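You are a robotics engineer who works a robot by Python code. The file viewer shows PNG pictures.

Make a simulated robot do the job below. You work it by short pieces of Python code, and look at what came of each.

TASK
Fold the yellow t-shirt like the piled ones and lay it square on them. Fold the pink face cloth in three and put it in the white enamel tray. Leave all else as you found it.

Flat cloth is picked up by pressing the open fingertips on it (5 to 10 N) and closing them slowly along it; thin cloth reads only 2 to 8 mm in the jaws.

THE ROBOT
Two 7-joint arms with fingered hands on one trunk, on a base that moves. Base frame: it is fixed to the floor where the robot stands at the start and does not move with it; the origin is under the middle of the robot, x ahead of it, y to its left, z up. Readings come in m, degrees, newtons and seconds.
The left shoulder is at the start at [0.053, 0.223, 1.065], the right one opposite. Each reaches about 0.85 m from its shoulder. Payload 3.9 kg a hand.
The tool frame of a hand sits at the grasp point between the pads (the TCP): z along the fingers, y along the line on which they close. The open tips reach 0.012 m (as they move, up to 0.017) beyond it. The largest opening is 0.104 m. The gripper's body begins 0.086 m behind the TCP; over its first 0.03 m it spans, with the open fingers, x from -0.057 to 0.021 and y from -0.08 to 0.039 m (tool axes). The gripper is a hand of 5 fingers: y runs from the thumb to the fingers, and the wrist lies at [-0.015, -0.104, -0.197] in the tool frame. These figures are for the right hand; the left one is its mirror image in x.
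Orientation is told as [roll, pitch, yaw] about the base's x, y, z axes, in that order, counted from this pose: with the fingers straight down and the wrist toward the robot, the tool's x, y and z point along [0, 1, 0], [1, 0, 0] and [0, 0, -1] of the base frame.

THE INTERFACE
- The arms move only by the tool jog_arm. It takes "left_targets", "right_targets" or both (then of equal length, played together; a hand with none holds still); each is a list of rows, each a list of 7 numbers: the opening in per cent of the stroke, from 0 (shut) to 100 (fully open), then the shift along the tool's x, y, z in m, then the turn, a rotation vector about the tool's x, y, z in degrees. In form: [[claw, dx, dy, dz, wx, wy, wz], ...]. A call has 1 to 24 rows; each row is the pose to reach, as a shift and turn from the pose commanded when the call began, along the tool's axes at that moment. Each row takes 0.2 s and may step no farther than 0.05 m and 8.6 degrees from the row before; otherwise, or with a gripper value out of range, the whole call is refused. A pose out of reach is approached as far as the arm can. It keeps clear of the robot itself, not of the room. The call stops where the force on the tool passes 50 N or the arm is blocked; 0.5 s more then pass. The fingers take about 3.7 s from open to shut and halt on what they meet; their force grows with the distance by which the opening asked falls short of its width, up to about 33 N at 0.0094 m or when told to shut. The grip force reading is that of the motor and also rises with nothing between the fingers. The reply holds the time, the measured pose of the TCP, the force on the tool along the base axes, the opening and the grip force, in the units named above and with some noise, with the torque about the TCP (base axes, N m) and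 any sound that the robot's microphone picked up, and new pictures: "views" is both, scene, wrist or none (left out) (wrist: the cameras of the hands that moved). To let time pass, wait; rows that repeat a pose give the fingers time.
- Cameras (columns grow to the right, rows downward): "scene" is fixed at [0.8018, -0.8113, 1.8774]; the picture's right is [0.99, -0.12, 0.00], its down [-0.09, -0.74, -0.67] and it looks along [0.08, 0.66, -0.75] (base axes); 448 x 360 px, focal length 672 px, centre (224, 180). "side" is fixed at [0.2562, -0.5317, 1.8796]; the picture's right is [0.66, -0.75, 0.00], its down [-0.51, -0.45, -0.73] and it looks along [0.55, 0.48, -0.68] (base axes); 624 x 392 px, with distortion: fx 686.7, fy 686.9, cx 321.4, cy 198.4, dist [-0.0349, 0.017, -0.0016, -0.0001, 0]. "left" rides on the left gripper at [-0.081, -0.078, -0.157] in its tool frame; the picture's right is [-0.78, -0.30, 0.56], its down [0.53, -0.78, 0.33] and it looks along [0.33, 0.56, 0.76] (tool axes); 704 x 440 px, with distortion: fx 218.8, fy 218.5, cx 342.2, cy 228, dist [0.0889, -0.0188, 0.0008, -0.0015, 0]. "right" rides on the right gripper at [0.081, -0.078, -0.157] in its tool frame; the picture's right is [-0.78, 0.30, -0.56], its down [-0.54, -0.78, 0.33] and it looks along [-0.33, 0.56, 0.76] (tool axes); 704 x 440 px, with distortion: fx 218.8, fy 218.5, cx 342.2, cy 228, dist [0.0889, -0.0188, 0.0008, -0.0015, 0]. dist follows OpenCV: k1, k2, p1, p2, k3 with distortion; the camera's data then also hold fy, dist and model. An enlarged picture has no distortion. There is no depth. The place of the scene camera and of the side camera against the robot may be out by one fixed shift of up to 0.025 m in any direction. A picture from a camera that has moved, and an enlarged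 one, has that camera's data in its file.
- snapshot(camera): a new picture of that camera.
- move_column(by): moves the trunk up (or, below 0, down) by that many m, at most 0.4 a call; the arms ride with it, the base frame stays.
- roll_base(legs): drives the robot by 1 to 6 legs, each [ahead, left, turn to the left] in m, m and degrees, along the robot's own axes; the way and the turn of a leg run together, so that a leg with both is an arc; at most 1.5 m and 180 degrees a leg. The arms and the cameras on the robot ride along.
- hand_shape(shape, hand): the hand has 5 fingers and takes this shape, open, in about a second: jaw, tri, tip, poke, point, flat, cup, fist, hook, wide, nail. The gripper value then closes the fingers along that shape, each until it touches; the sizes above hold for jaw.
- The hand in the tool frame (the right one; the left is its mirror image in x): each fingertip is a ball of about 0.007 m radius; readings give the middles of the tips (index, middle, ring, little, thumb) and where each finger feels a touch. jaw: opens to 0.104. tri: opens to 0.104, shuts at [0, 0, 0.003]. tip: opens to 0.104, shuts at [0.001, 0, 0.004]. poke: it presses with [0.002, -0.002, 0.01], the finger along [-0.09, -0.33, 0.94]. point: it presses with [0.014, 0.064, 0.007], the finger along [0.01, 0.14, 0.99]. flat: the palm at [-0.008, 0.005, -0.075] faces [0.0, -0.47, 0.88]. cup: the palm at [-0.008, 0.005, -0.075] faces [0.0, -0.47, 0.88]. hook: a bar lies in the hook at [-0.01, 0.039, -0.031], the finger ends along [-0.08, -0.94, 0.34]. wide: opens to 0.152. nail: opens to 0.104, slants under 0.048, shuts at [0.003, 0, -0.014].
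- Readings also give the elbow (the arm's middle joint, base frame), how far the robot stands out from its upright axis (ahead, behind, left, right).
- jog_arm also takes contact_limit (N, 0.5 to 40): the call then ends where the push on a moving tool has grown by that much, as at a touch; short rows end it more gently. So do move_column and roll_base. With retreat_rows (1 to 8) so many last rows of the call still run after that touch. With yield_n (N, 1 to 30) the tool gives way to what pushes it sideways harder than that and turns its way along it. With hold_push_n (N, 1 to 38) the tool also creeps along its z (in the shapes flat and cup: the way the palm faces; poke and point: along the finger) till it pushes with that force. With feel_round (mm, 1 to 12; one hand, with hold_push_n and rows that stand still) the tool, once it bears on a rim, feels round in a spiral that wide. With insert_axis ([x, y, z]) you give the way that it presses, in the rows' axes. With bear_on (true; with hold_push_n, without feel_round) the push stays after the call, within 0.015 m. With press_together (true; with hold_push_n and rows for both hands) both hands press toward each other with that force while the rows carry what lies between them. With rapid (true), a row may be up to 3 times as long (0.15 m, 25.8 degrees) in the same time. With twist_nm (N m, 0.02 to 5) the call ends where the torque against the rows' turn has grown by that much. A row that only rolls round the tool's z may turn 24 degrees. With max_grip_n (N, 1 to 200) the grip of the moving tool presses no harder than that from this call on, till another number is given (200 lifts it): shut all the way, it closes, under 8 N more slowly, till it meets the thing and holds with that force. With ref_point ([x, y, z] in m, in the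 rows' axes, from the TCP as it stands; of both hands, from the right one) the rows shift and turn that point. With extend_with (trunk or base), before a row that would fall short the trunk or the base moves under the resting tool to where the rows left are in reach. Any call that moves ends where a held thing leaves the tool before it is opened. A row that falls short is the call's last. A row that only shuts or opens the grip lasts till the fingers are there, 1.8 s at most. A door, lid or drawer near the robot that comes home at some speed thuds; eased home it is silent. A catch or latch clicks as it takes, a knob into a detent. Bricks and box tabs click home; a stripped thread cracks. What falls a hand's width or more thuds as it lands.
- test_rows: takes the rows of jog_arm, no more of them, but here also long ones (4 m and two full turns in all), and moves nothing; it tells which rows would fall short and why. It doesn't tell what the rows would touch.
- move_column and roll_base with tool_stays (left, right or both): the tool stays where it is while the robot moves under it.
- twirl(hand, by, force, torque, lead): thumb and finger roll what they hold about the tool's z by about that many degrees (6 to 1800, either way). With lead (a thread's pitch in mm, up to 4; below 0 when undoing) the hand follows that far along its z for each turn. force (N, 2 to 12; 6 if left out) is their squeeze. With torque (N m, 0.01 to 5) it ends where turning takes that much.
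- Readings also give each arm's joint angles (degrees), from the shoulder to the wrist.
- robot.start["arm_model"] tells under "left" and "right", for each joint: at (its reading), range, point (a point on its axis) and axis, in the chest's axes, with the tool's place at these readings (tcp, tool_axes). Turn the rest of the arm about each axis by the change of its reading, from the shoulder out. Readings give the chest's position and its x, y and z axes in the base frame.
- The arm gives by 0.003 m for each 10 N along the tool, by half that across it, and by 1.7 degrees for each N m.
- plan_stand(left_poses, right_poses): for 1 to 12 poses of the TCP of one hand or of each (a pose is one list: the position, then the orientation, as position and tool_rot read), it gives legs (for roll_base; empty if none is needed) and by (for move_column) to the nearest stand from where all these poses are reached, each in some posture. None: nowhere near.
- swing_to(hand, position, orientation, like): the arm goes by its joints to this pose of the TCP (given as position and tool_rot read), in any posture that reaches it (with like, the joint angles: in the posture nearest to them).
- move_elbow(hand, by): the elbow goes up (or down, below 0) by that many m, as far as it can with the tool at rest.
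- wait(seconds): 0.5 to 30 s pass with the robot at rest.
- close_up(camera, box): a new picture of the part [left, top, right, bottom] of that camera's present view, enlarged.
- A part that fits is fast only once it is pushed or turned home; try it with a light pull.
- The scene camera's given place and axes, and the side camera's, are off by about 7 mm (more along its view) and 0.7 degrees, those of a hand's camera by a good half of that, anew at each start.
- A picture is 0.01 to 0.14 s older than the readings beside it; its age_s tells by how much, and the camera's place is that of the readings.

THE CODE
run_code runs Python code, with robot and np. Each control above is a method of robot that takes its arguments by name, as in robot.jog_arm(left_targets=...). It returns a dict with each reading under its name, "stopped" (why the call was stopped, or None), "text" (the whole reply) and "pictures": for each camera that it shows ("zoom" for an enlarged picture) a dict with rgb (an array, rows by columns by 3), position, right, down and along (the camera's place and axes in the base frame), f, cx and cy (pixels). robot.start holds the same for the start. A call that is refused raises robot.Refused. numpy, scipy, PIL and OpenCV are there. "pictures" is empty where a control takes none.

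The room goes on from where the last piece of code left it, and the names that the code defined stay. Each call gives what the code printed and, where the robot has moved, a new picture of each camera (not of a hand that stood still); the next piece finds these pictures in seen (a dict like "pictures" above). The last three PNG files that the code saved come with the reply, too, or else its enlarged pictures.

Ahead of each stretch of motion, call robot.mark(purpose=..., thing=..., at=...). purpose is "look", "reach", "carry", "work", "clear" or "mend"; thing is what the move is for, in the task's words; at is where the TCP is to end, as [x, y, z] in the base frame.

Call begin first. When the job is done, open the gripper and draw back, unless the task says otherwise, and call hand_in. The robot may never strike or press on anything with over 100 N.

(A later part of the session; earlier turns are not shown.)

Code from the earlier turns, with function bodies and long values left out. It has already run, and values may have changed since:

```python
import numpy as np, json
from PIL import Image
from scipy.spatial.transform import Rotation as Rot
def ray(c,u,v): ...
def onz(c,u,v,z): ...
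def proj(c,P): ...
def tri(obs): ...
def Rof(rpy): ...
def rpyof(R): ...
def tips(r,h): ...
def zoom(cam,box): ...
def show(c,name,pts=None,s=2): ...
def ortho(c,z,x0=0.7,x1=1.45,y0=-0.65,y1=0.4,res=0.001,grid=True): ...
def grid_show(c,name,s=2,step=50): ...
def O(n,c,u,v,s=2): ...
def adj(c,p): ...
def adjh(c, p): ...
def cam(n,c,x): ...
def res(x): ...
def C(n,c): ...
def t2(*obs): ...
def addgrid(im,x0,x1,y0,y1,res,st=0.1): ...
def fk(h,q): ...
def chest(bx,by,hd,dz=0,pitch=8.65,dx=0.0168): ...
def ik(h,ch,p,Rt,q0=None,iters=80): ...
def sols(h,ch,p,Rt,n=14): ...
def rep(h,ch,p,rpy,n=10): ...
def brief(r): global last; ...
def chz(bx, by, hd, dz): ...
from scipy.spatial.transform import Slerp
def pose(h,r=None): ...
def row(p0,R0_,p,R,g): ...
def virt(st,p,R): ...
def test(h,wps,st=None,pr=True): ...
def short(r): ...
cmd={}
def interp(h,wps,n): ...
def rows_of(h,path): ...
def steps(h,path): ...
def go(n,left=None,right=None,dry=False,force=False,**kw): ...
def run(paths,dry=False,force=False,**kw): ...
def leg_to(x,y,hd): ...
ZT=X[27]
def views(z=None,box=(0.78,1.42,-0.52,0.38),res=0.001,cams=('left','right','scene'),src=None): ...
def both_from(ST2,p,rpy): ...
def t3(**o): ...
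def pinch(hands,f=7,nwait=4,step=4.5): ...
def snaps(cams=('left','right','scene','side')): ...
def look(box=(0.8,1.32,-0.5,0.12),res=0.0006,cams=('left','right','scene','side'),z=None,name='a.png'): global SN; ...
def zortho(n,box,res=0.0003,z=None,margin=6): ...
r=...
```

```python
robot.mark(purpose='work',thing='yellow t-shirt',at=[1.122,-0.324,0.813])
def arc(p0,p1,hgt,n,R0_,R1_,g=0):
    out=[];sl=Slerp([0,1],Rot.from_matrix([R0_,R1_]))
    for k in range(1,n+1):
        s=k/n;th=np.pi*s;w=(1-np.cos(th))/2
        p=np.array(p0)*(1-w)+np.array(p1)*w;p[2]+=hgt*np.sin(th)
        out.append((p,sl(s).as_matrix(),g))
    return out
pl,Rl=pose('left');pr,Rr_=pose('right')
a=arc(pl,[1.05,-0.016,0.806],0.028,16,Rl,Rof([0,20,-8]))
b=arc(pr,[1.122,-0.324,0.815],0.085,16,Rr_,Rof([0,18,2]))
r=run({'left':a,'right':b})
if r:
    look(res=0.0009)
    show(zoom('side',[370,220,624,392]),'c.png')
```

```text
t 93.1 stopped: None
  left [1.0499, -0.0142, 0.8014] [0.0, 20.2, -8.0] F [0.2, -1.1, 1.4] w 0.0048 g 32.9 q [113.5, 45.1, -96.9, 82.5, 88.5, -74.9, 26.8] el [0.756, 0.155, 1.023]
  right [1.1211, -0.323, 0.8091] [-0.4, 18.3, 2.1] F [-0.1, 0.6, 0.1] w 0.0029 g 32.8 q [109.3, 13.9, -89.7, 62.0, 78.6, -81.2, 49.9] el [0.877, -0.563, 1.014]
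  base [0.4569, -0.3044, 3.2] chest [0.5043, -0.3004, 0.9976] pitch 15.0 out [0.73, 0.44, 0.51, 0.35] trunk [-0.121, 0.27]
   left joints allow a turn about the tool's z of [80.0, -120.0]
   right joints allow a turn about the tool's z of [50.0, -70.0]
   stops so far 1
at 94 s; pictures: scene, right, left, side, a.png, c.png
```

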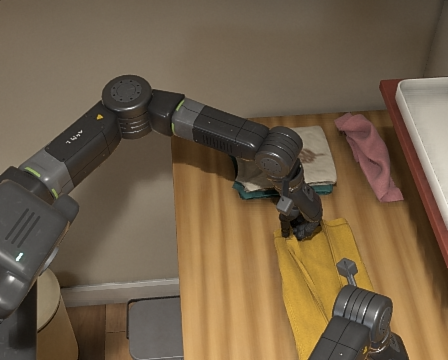

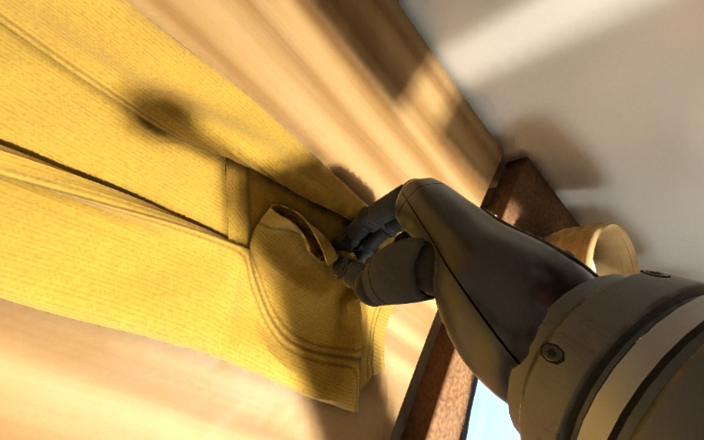

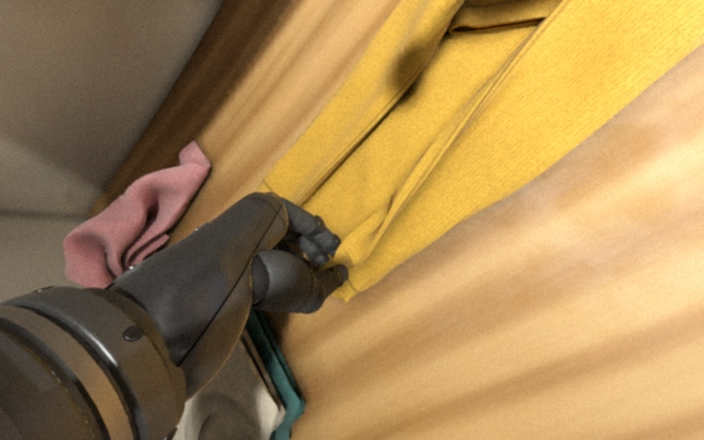

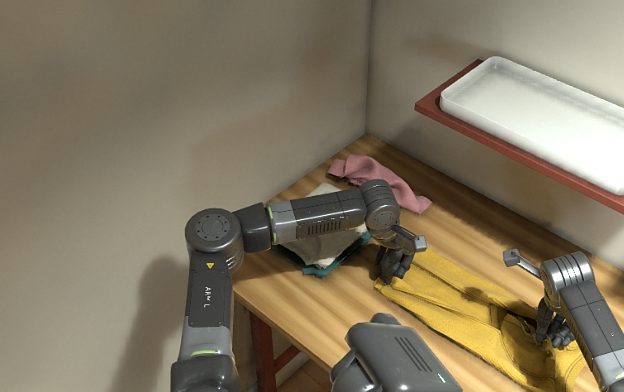

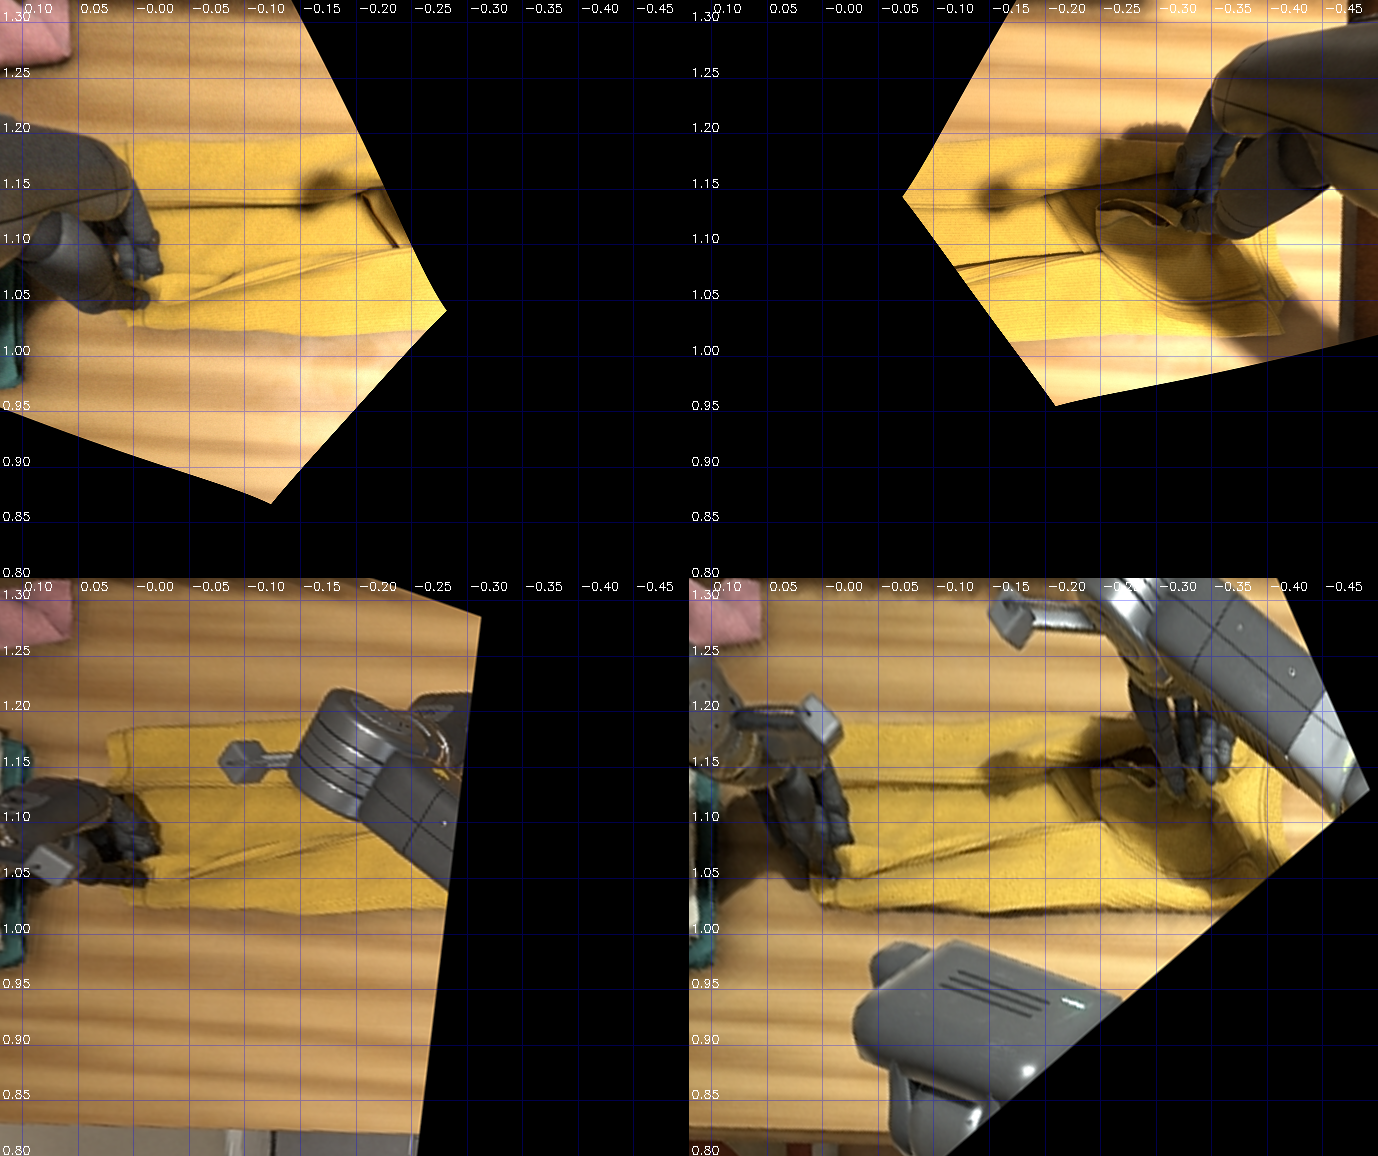

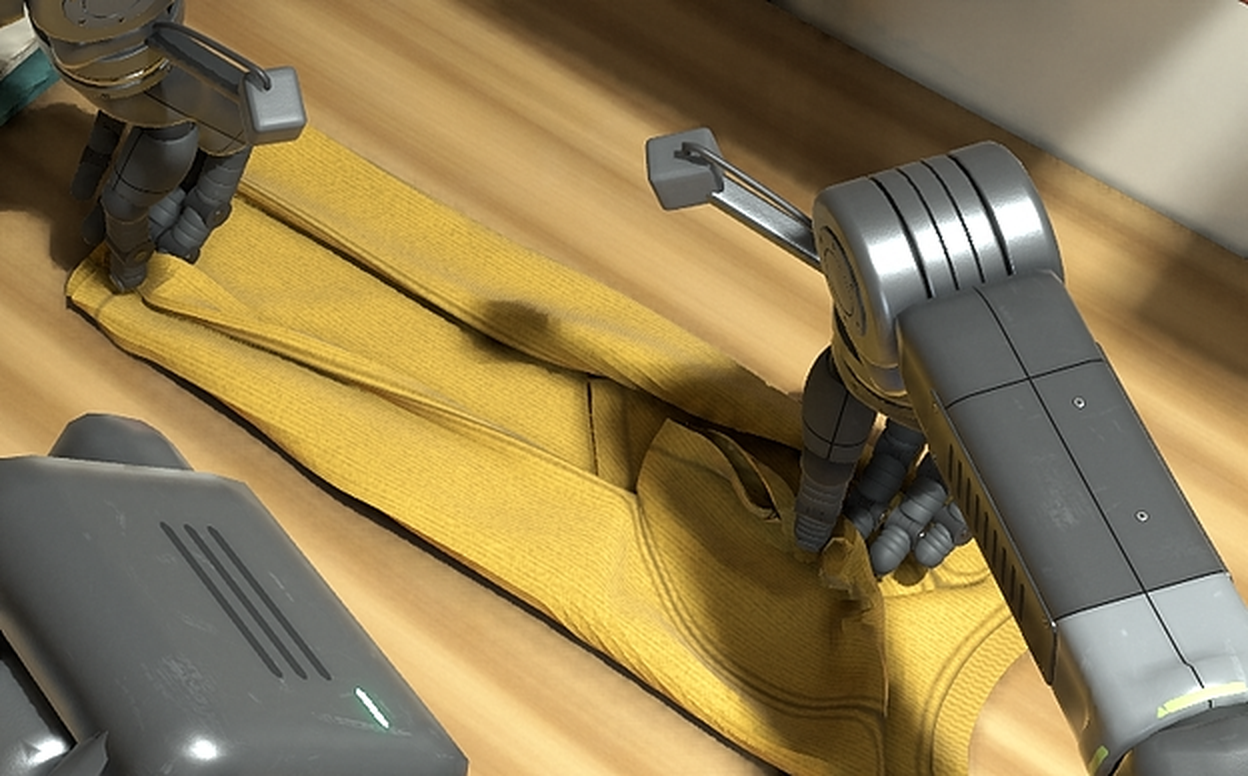

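```python
robot.mark(purpose='clear',thing='yellow t-shirt',at=[1.15,-0.324,0.86])
pl,Rl=pose('left');pr,Rr_=pose('right')
Lw=[(pl+[0.012,0,0.009],Rl,24),(pl+[0.034,0,0.016],Rof([0,12,-10]),32),([1.095,-0.02,0.86],[0,0,-25],45)]
Rw=[(pr+[0.012,0,0.008],Rr_,24),(pr+[0.036,0,0.013],Rof([0,10,0]),32),([1.15,-0.324,0.865],[0,0,-10],45)]
r=go([5,3,4],left=Lw,right=Rw)
if r:
    look(res=0.0009)
    show(zoom('side',[370,220,624,392]),'c.png')
```

```text
t 96.6 stopped: None
  left [1.0953, -0.0199, 0.8596] [0.1, 0.2, -24.8] F [-0.5, 0.2, 0.4] w 0.0458 g 0.1 q [112.0, 49.7, -88.5, 83.8, 89.4, -61.0, 7.1] el [0.737, 0.173, 1.019]
  right [1.1502, -0.3244, 0.8638] [0.0, 0.4, -10.1] F [-0.1, 0.3, -0.2] w 0.0456 g 0.0 q [115.9, 15.4, -94.6, 71.4, 66.1, -79.2, 72.0] el [0.871, -0.571, 1.05]
  base [0.4569, -0.3044, 3.2] chest [0.5035, -0.3004, 0.9985] pitch 14.9 out [0.75, 0.44, 0.53, 0.36] trunk [-0.121, 0.27]
   left joints allow a turn about the tool's z of [70.0, -150.0]
   right joints allow a turn about the tool's z of [60.0, -100.0]
   stops so far 1
at 97 s; pictures: scene, right, left, side, a.png, c.png
```

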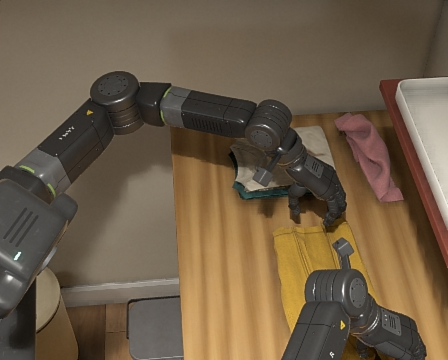

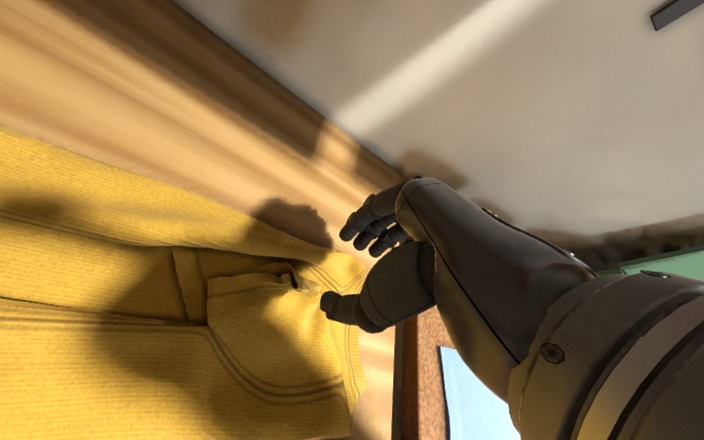

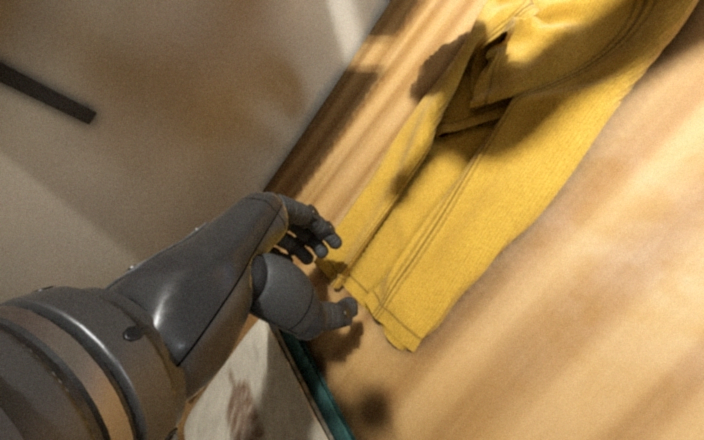

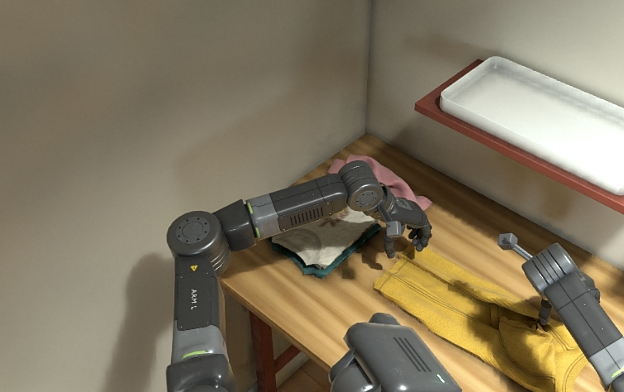

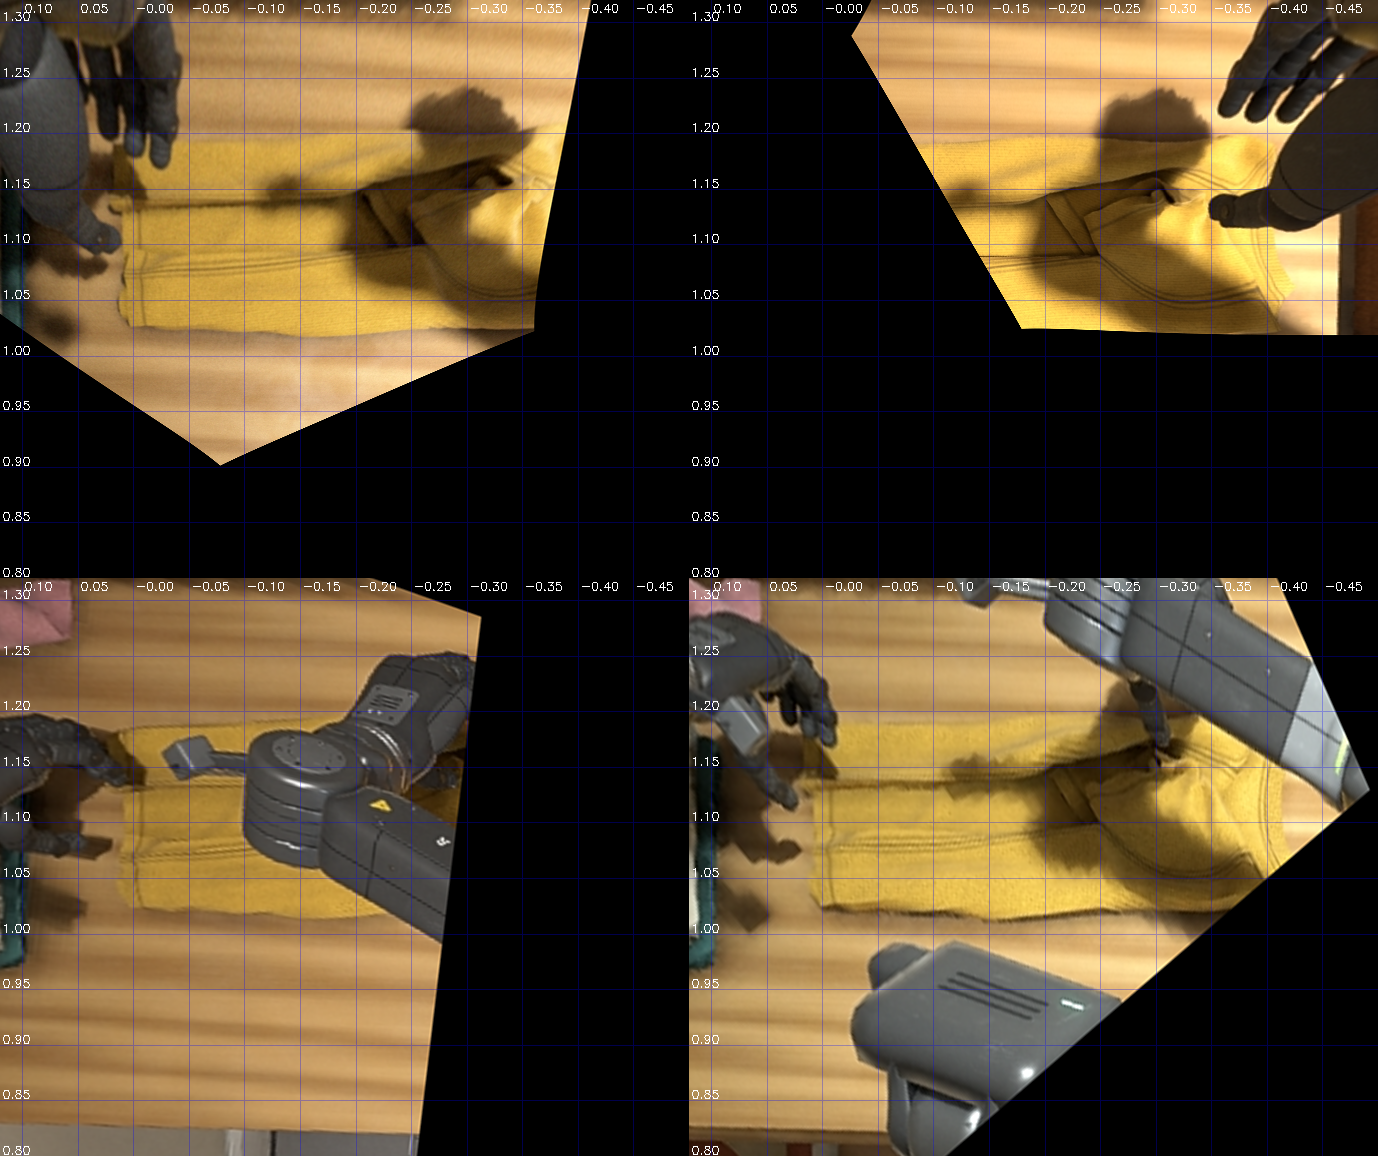

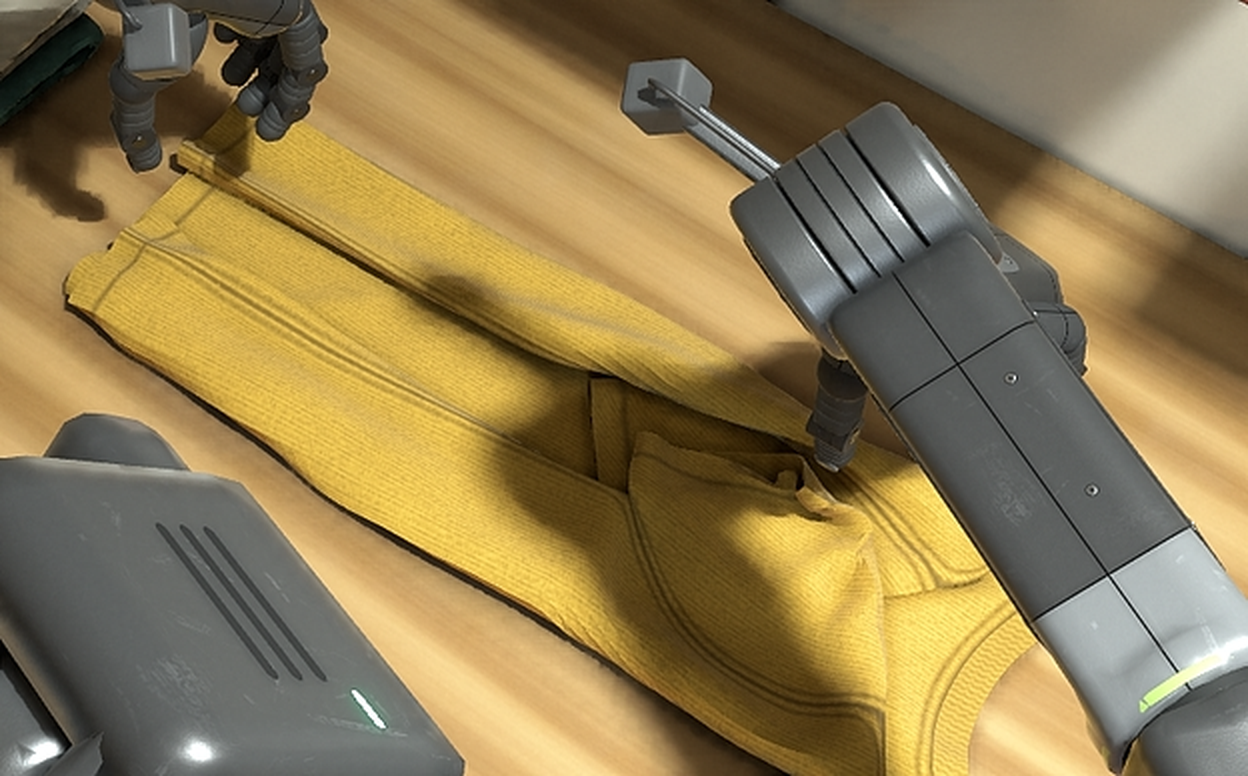

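```python
def rotpath(pL0,pR0,yL,yR,cend,ang,n,g):
    c0=(np.array(pL0)+pR0)/2;out={'left':[],'right':[]}
    for k in range(1,n+1):
        s=k/n;s=0.5*s+0.5*(3*s*s-2*s**3)
        Rz=Rot.from_euler('z',ang*s,degrees=True).as_matrix();c=c0*(1-s)+np.array([cend[0],cend[1],c0[2]])*s
        for h,p,y in [('left',pL0,yL),('right',pR0,yR)]:
            out[h].append((c+Rz@(np.array(p)-c0),Rz@(Rof([0,0,y]) if np.isscalar(y) else y),g))
    return out
pL0=np.array([1.103,-0.05,0.797]);pR0=np.array([1.107,-0.34,0.797])
for st in [None,(0.49,-0.29,0)]:
    rp=rotpath(pL0,pR0,-48,-25,(1.043,-0.265),89,6,60)
    for h,p0,y in [('left',pL0,-48),('right',pR0,-25)]:
        sg=1 if h=='left' else -1
        wp=[(p0,Rof([0,0,y]))]+[(p,R) for p,R,g in rp[h]]
        wp+=[([0.9,-0.265+sg*0.07,0.86],[0,0,-sg*25]),([0.862,-0.265+sg*0.06,0.793],[0,0,-sg*28]),([1.04,-0.265+sg*0.06,0.96],[0,0,-sg*28]),([1.235,-0.265+sg*0.06,0.815],[0,0,-sg*28])]
        print(st,h,short(test(h,wp,st,False)))
```

```text
None left every row is in reach
None right every row is in reach
(0.49, -0.29, 0) left left hand would fall short: row 9 (row 9: joint 4 at its end (1 is at the shoulder); short by 0.035 m and 1.0 degrees; another posture of the arm reaches the last pose; with extend_with the robot looks for a place from which the r
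(0.49, -0.29, 0) right every row is in reach
at 97 s; pictures: scene, side
```

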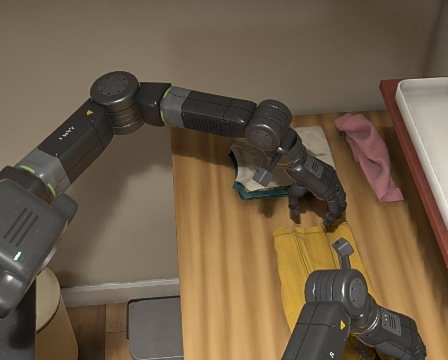

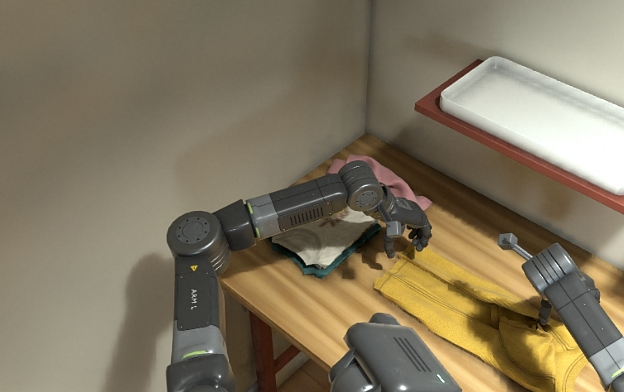

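```python
robot.mark(purpose='reach',thing='yellow t-shirt',at=[1.107,-0.34,0.80])
r=go([4,3],left=[([1.102,-0.046,0.825],[0,0,-45],60),([1.103,-0.05,0.800],[0,0,-48],60)],right=[([1.112,-0.338,0.83],[0,0,-22],60),([1.107,-0.34,0.804],[0,0,-25],60)])
if r:
    robot.mark(purpose='work',thing='yellow t-shirt',at=[1.19,-0.265,0.797])
    pl,Rl=pose('left');pr,Rr_=pose('right')
    RP=rotpath(pl,pr,Rl,Rr_,(1.043,-0.265),89.3,24,60)
    r=run({'left':[(pl,Rl,60)]*5+RP['left'][:12],'right':[(pr,Rr_,60)]*5+RP['right'][:12]},hold_push_n=4)
```

```text
t 98.6 stopped: None
  left [1.1026, -0.0498, 0.8007] [0.0, 0.0, -47.9] F [-0.2, 0.2, 0.5] w 0.0609 g 0.0 q [103.5, 44.6, -84.9, 74.6, 102.5, -59.4, -25.0] el [0.761, 0.153, 0.982]
  right [1.1075, -0.3391, 0.8052] [0.1, -0.2, -25.1] F [-0.4, 0.0, 0.3] w 0.0628 g 0.0 q [113.1, 17.3, -98.7, 83.4, 61.2, -87.7, 96.1] el [0.873, -0.582, 1.029]
  base [0.4569, -0.3044, 3.2] chest [0.5049, -0.3004, 0.9963] pitch 15.1 out [0.73, 0.44, 0.51, 0.37] trunk [-0.121, 0.27]
   left joints allow a turn about the tool's z of [50.0, -170.0]
   right joints allow a turn about the tool's z of [70.0, -140.0]
   stops so far 1
t 102.5 stopped: None
  left [0.9709, -0.1282, 0.7947] [0.3, -0.3, -3.3] F [0.9, 0.8, 4.8] w 0.0439 g 0.2 q [106.3, 48.8, -90.4, 122.6, 55.9, -76.6, 71.3] el [0.744, 0.17, 0.992]
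  right [1.1772, -0.3321, 0.7943] [0.0, -0.1, 19.4] F [-1.0, -0.4, 4.0] w 0.0622 g 0.1 q [107.0, 20.6, -92.6, 67.4, 71.1, -57.7, 37.1] el [0.871, -0.601, 0.997]
  base [0.4569, -0.3044, 3.2] chest [0.5038, -0.301, 0.9964] pitch 15.0 out [0.79, 0.44, 0.52, 0.39] trunk [-0.121, 0.27]
   left joints allow a turn about the tool's z of [220.0, -130.0]
   right joints allow a turn about the tool's z of [80.0, -60.0]
   stops so far 1
at 103 s; pictures: scene, right, left, side
```

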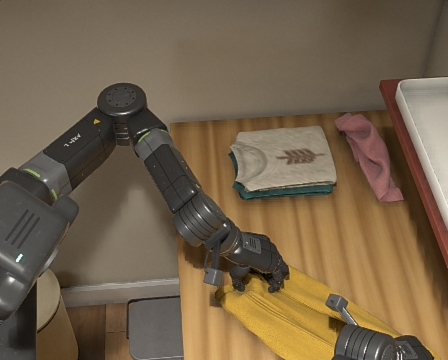

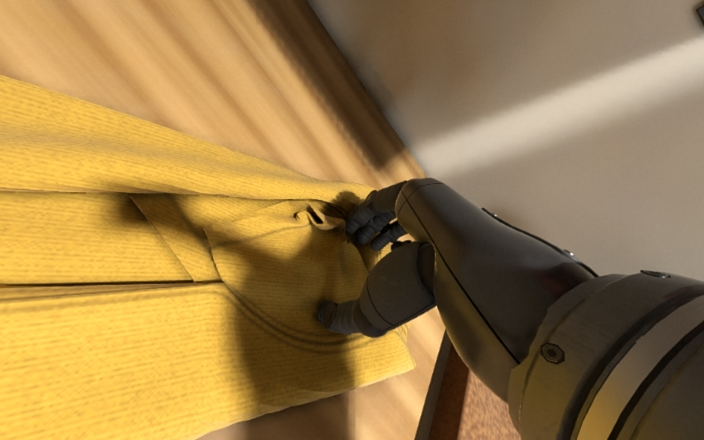

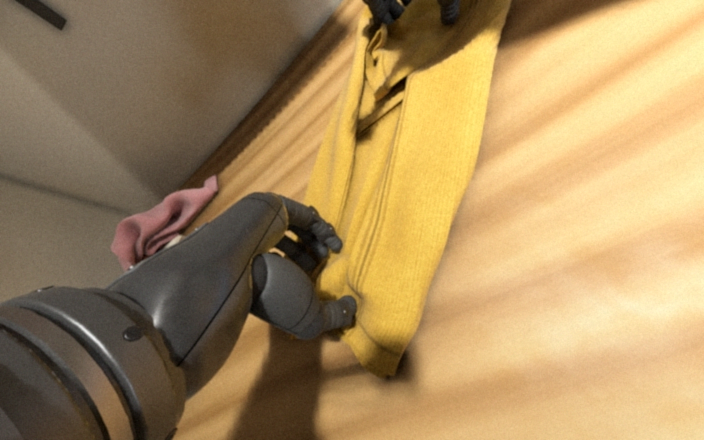

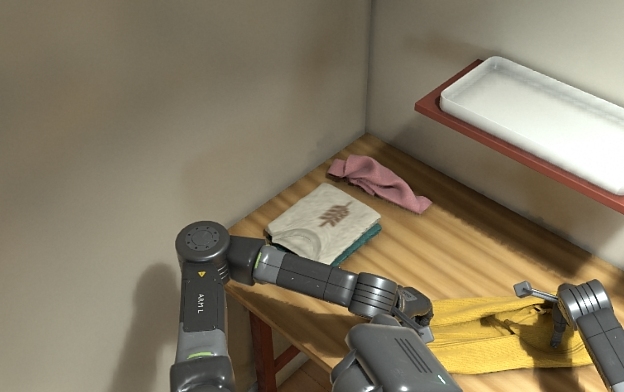

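```python
pl,Rl=pose('left');pr,Rr_=pose('right')
a=[(np.r_[p[:2],pl[2]],R,g) for p,R,g in RP['left'][12:]];b=[(np.r_[p[:2],pr[2]],R,g) for p,R,g in RP['right'][12:]]
r=run({'left':a,'right':b},hold_push_n=3)
if r:
    print(r['left_fingertips'])
    look(res=0.0009)
```

```text
t 105.7 stopped: None
  left [0.8975, -0.2667, 0.7954] [0.1, 0.4, 41.4] F [-0.4, 0.9, 1.6] w 0.0393 g 0.7 q [108.3, 9.5, -91.4, 114.8, 69.1, -116.6, 138.1] el [0.85, -0.024, 1.006]
  right [1.1886, -0.2652, 0.794] [0.2, -0.4, 64.3] F [0.0, -0.8, 3.5] w 0.0617 g 0.1 q [101.9, 2.0, -74.6, 28.4, 98.2, -64.5, -40.0] el [0.88, -0.495, 0.975]
  base [0.4569, -0.3044, 3.2] chest [0.5045, -0.3017, 0.9963] pitch 15.1 out [0.8, 0.44, 0.32, 0.29] trunk [-0.121, 0.27]
   left joints allow a turn about the tool's z of [290.0, -40.0]
   right joints allow a turn about the tool's z of [100.0, 0.0]
   stops so far 1
[[-0.0064, 0.0261, 0.0037], [0.0109, 0.0271, 0.0033], [0.0278, 0.0208, 0.0], [0.0431, 0.0231, -0.0121], [-0.0003, -0.0271, 0.0032]]
at 106 s; pictures: scene, right, left, side, a.png
```

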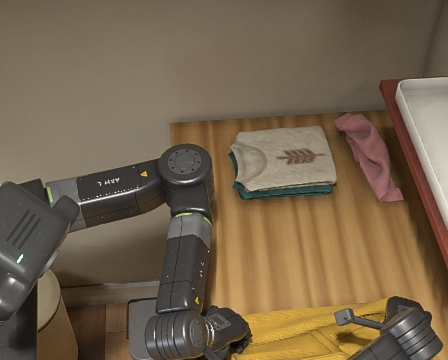

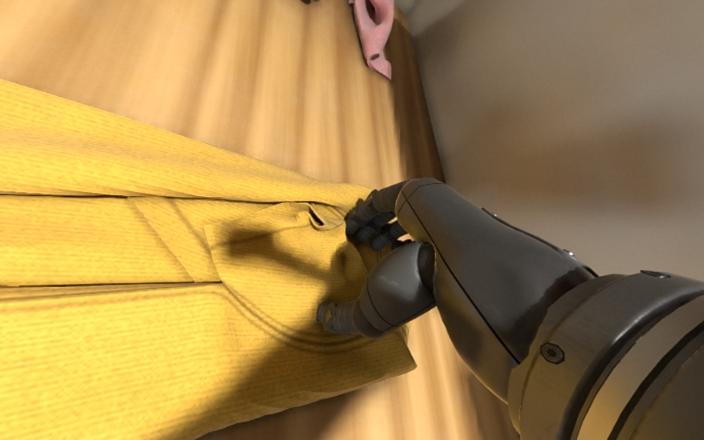

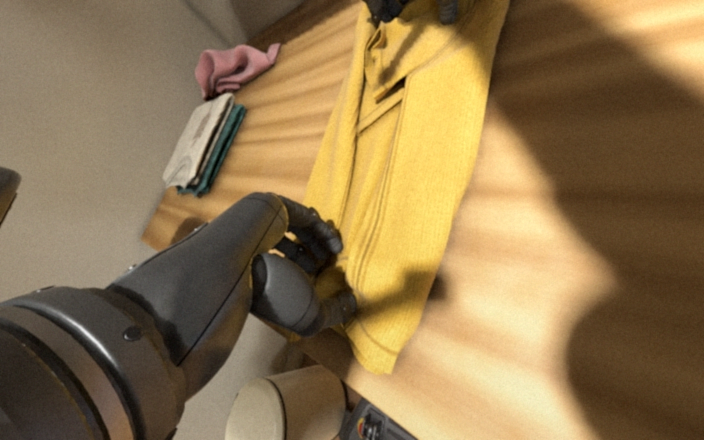

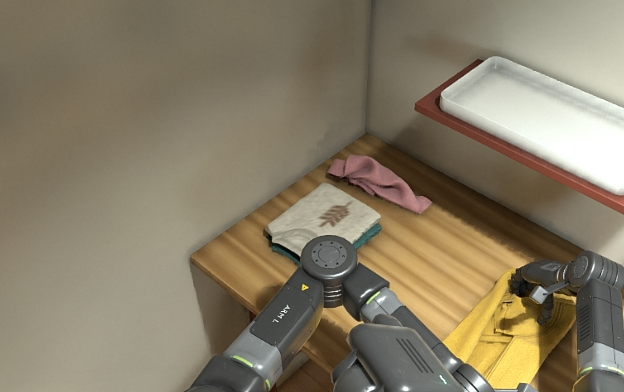

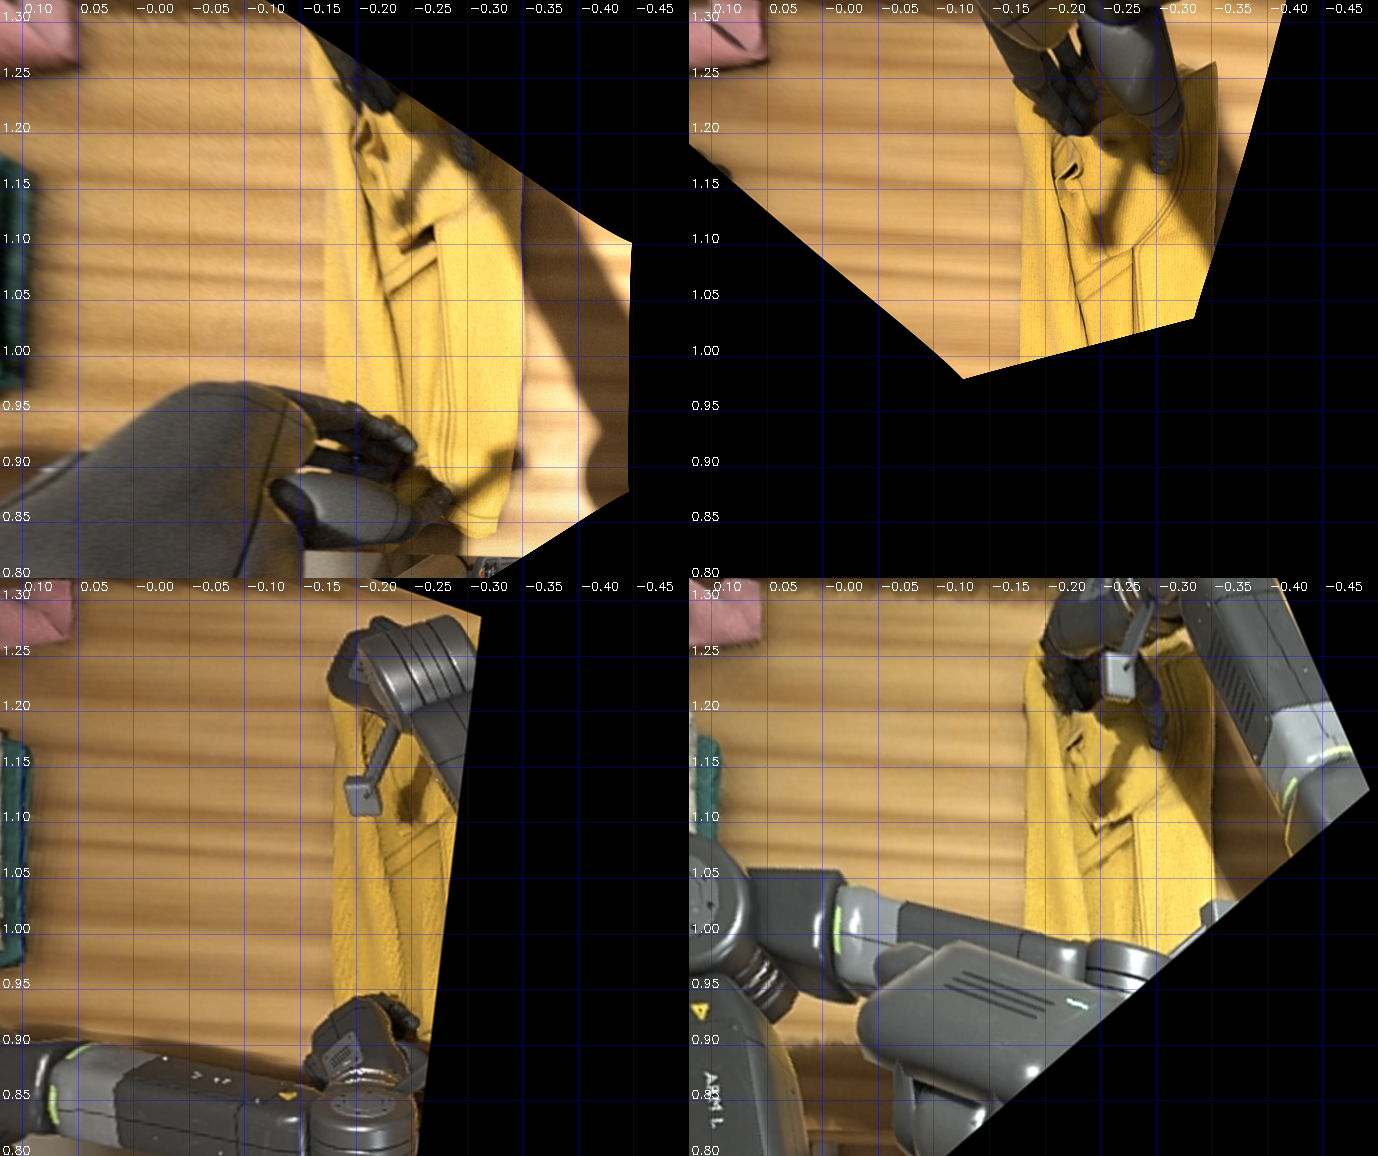

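```python
robot.mark(purpose='mend',thing='yellow t-shirt',at=[0.8975,-0.2667,0.795])
r=robot.jog_arm(left_targets=[[g,0,0,0,0,0,0] for g in [45,52,58,64]],hold_push_n=3);cmd['left']=64;brief(r)
robot.mark(purpose='reach',thing='yellow t-shirt',at=[0.89,-0.33,0.87])
pl,Rl=pose('left');pr,Rr_=pose('right')
Lw=[(pl+[0,0,0.03],Rl,64),([0.90,-0.2,0.865],[0,0,5],52),([0.885,-0.17,0.865],[0,0,-28],42)]
Rw=[(pr+[-0.003,0,0.035],Rr_,60),([1.05,-0.33,0.865],[0,0,45],52),([0.885,-0.36,0.865],[0,0,28],42)]
r=go([3,6,7],left=Lw,right=Rw)
if r: look(res=0.0009)
```

```text
t 107.9 stopped: None
  left [0.8971, -0.2665, 0.7947] [0.0, 0.4, 41.4] F [-0.7, 0.1, 4.5] w 0.0661 g 12.2 q [108.8, 9.5, -92.5, 114.8, 69.4, -115.5, 138.5] el [0.85, -0.024, 1.011]
  right [1.188, -0.2641, 0.7946] [0.3, -0.4, 64.3] F [-0.4, 0.5, 3.3] w 0.0391 g 0.3 q [101.6, 1.6, -74.5, 27.8, 98.3, -64.4, -40.3] el [0.879, -0.493, 0.976]
  base [0.4569, -0.3044, 3.2] chest [0.5034, -0.3016, 0.9979] pitch 14.9 out [0.8, 0.44, 0.32, 0.29] trunk [-0.121, 0.27]
   left_mean force [-0.24, 0.26, 2.74]
   right_mean force [-0.26, 0.0, 3.44]
   left joints allow a turn about the tool's z of [290.0, -40.0]
   stops so far 1
t 112.4 stopped: None
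  left [0.8861, -0.1697, 0.8639] [0.1, 0.0, -28.0] F [-0.2, 0.2, 0.3] w 0.0445 g 0.0 q [123.6, 52.7, -93.9, 134.1, 75.9, -67.2, 55.8] el [0.715, 0.183, 1.057]
  right [0.8846, -0.3604, 0.864] [-0.1, 0.0, 28.1] F [0.0, 0.8, -0.3] w 0.0433 g 0.0 q [114.3, 44.7, -82.6, 136.0, 70.4, -80.8, 68.9] el [0.807, -0.724, 1.032]
  base [0.4569, -0.3044, 3.2] chest [0.5029, -0.3014, 0.998] pitch 14.9 out [0.51, 0.44, 0.54, 0.51] trunk [-0.121, 0.27]
   left joints allow a turn about the tool's z of [220.0, -150.0]
   right joints allow a turn about the tool's z of [150.0, -230.0]
   stops so far 1
at 112 s; pictures: scene, right, left, side, a.png
```

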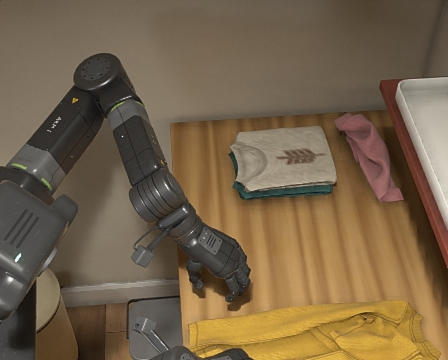

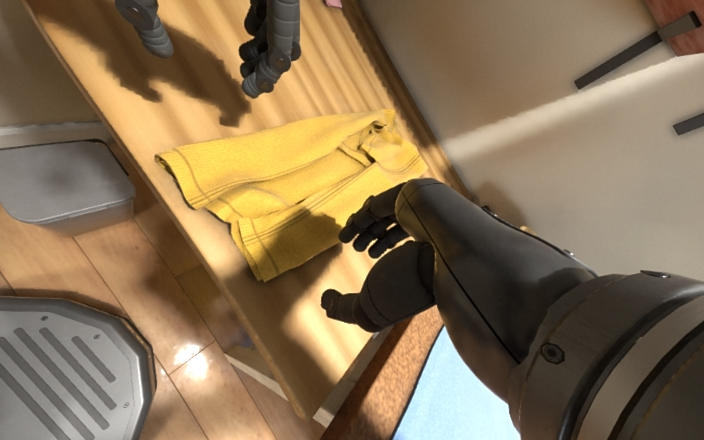

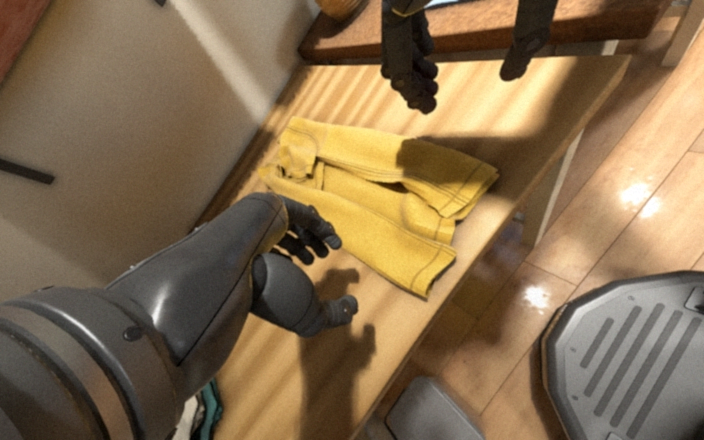

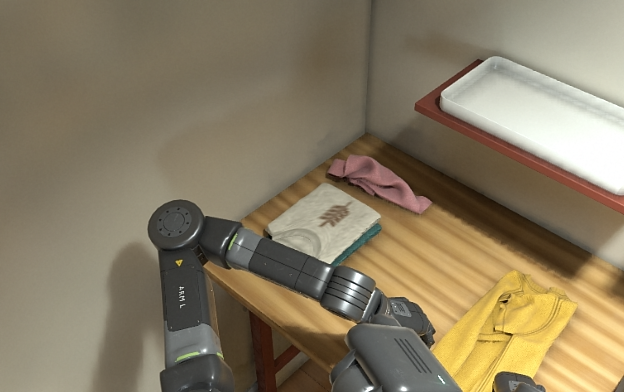

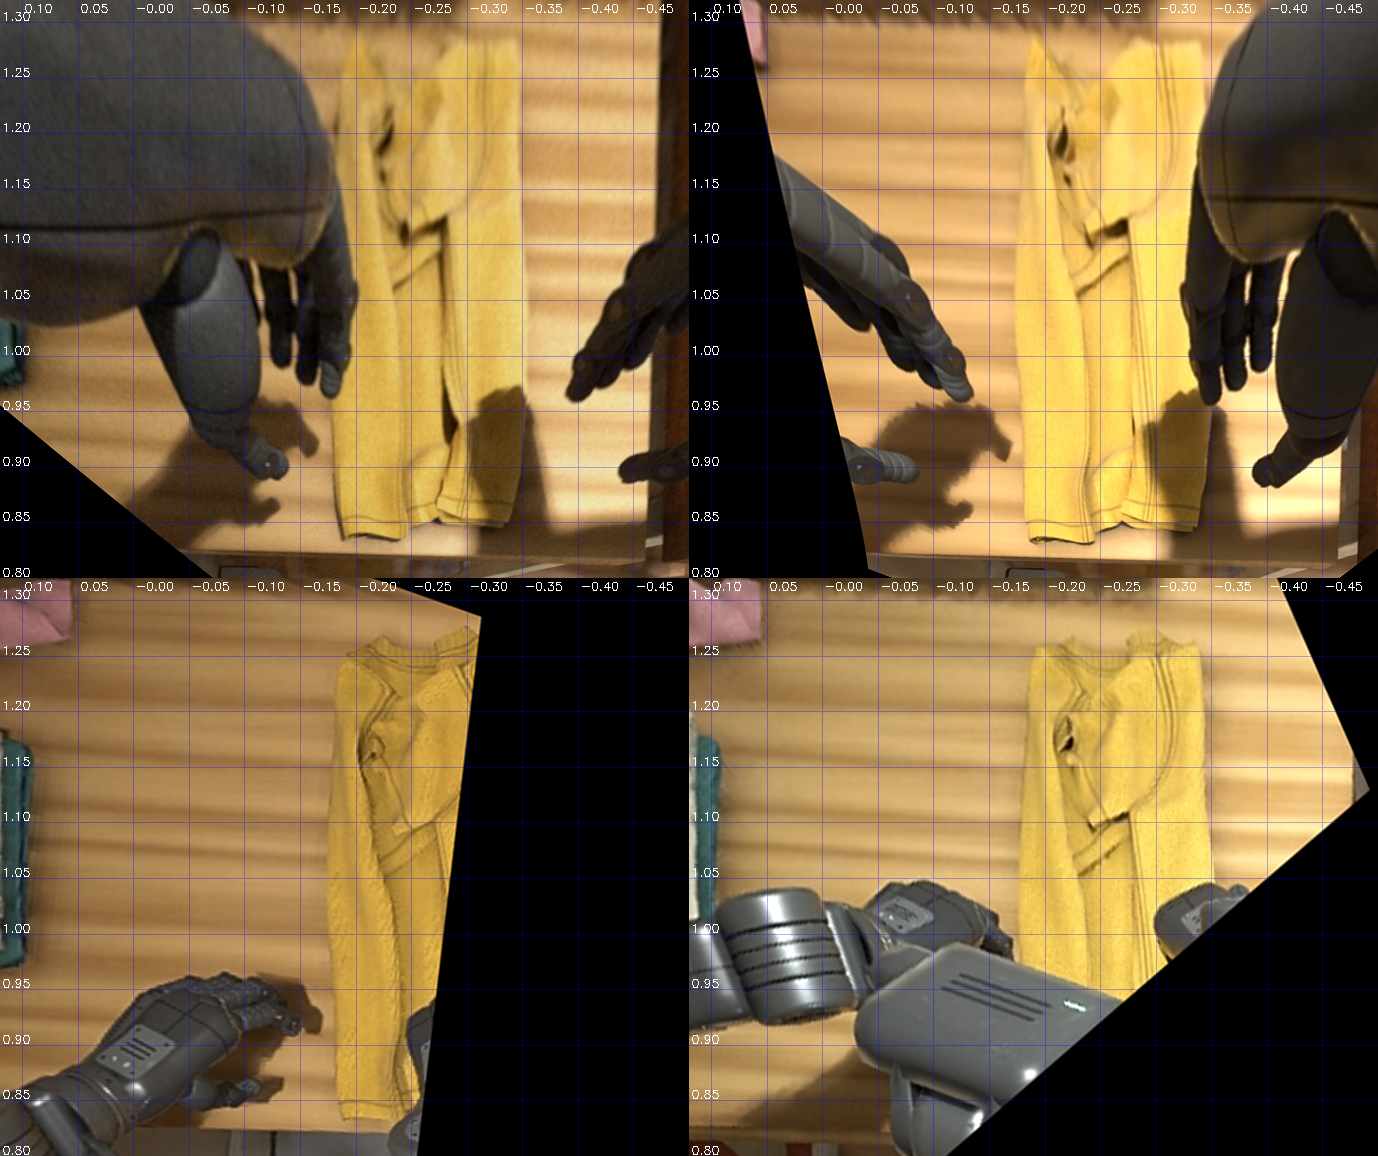

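```python
show(zoom('side',[470,255,590,350]),'a.png')
Image.fromarray(zortho('right',(0.80,1.0,-0.38,-0.14),z=0.788)).save('b.png')
show(zoom('right',[140,120,320,300]),'c.png')
```

```text
at 112 s; pictures: a.png, b.png, c.png
```

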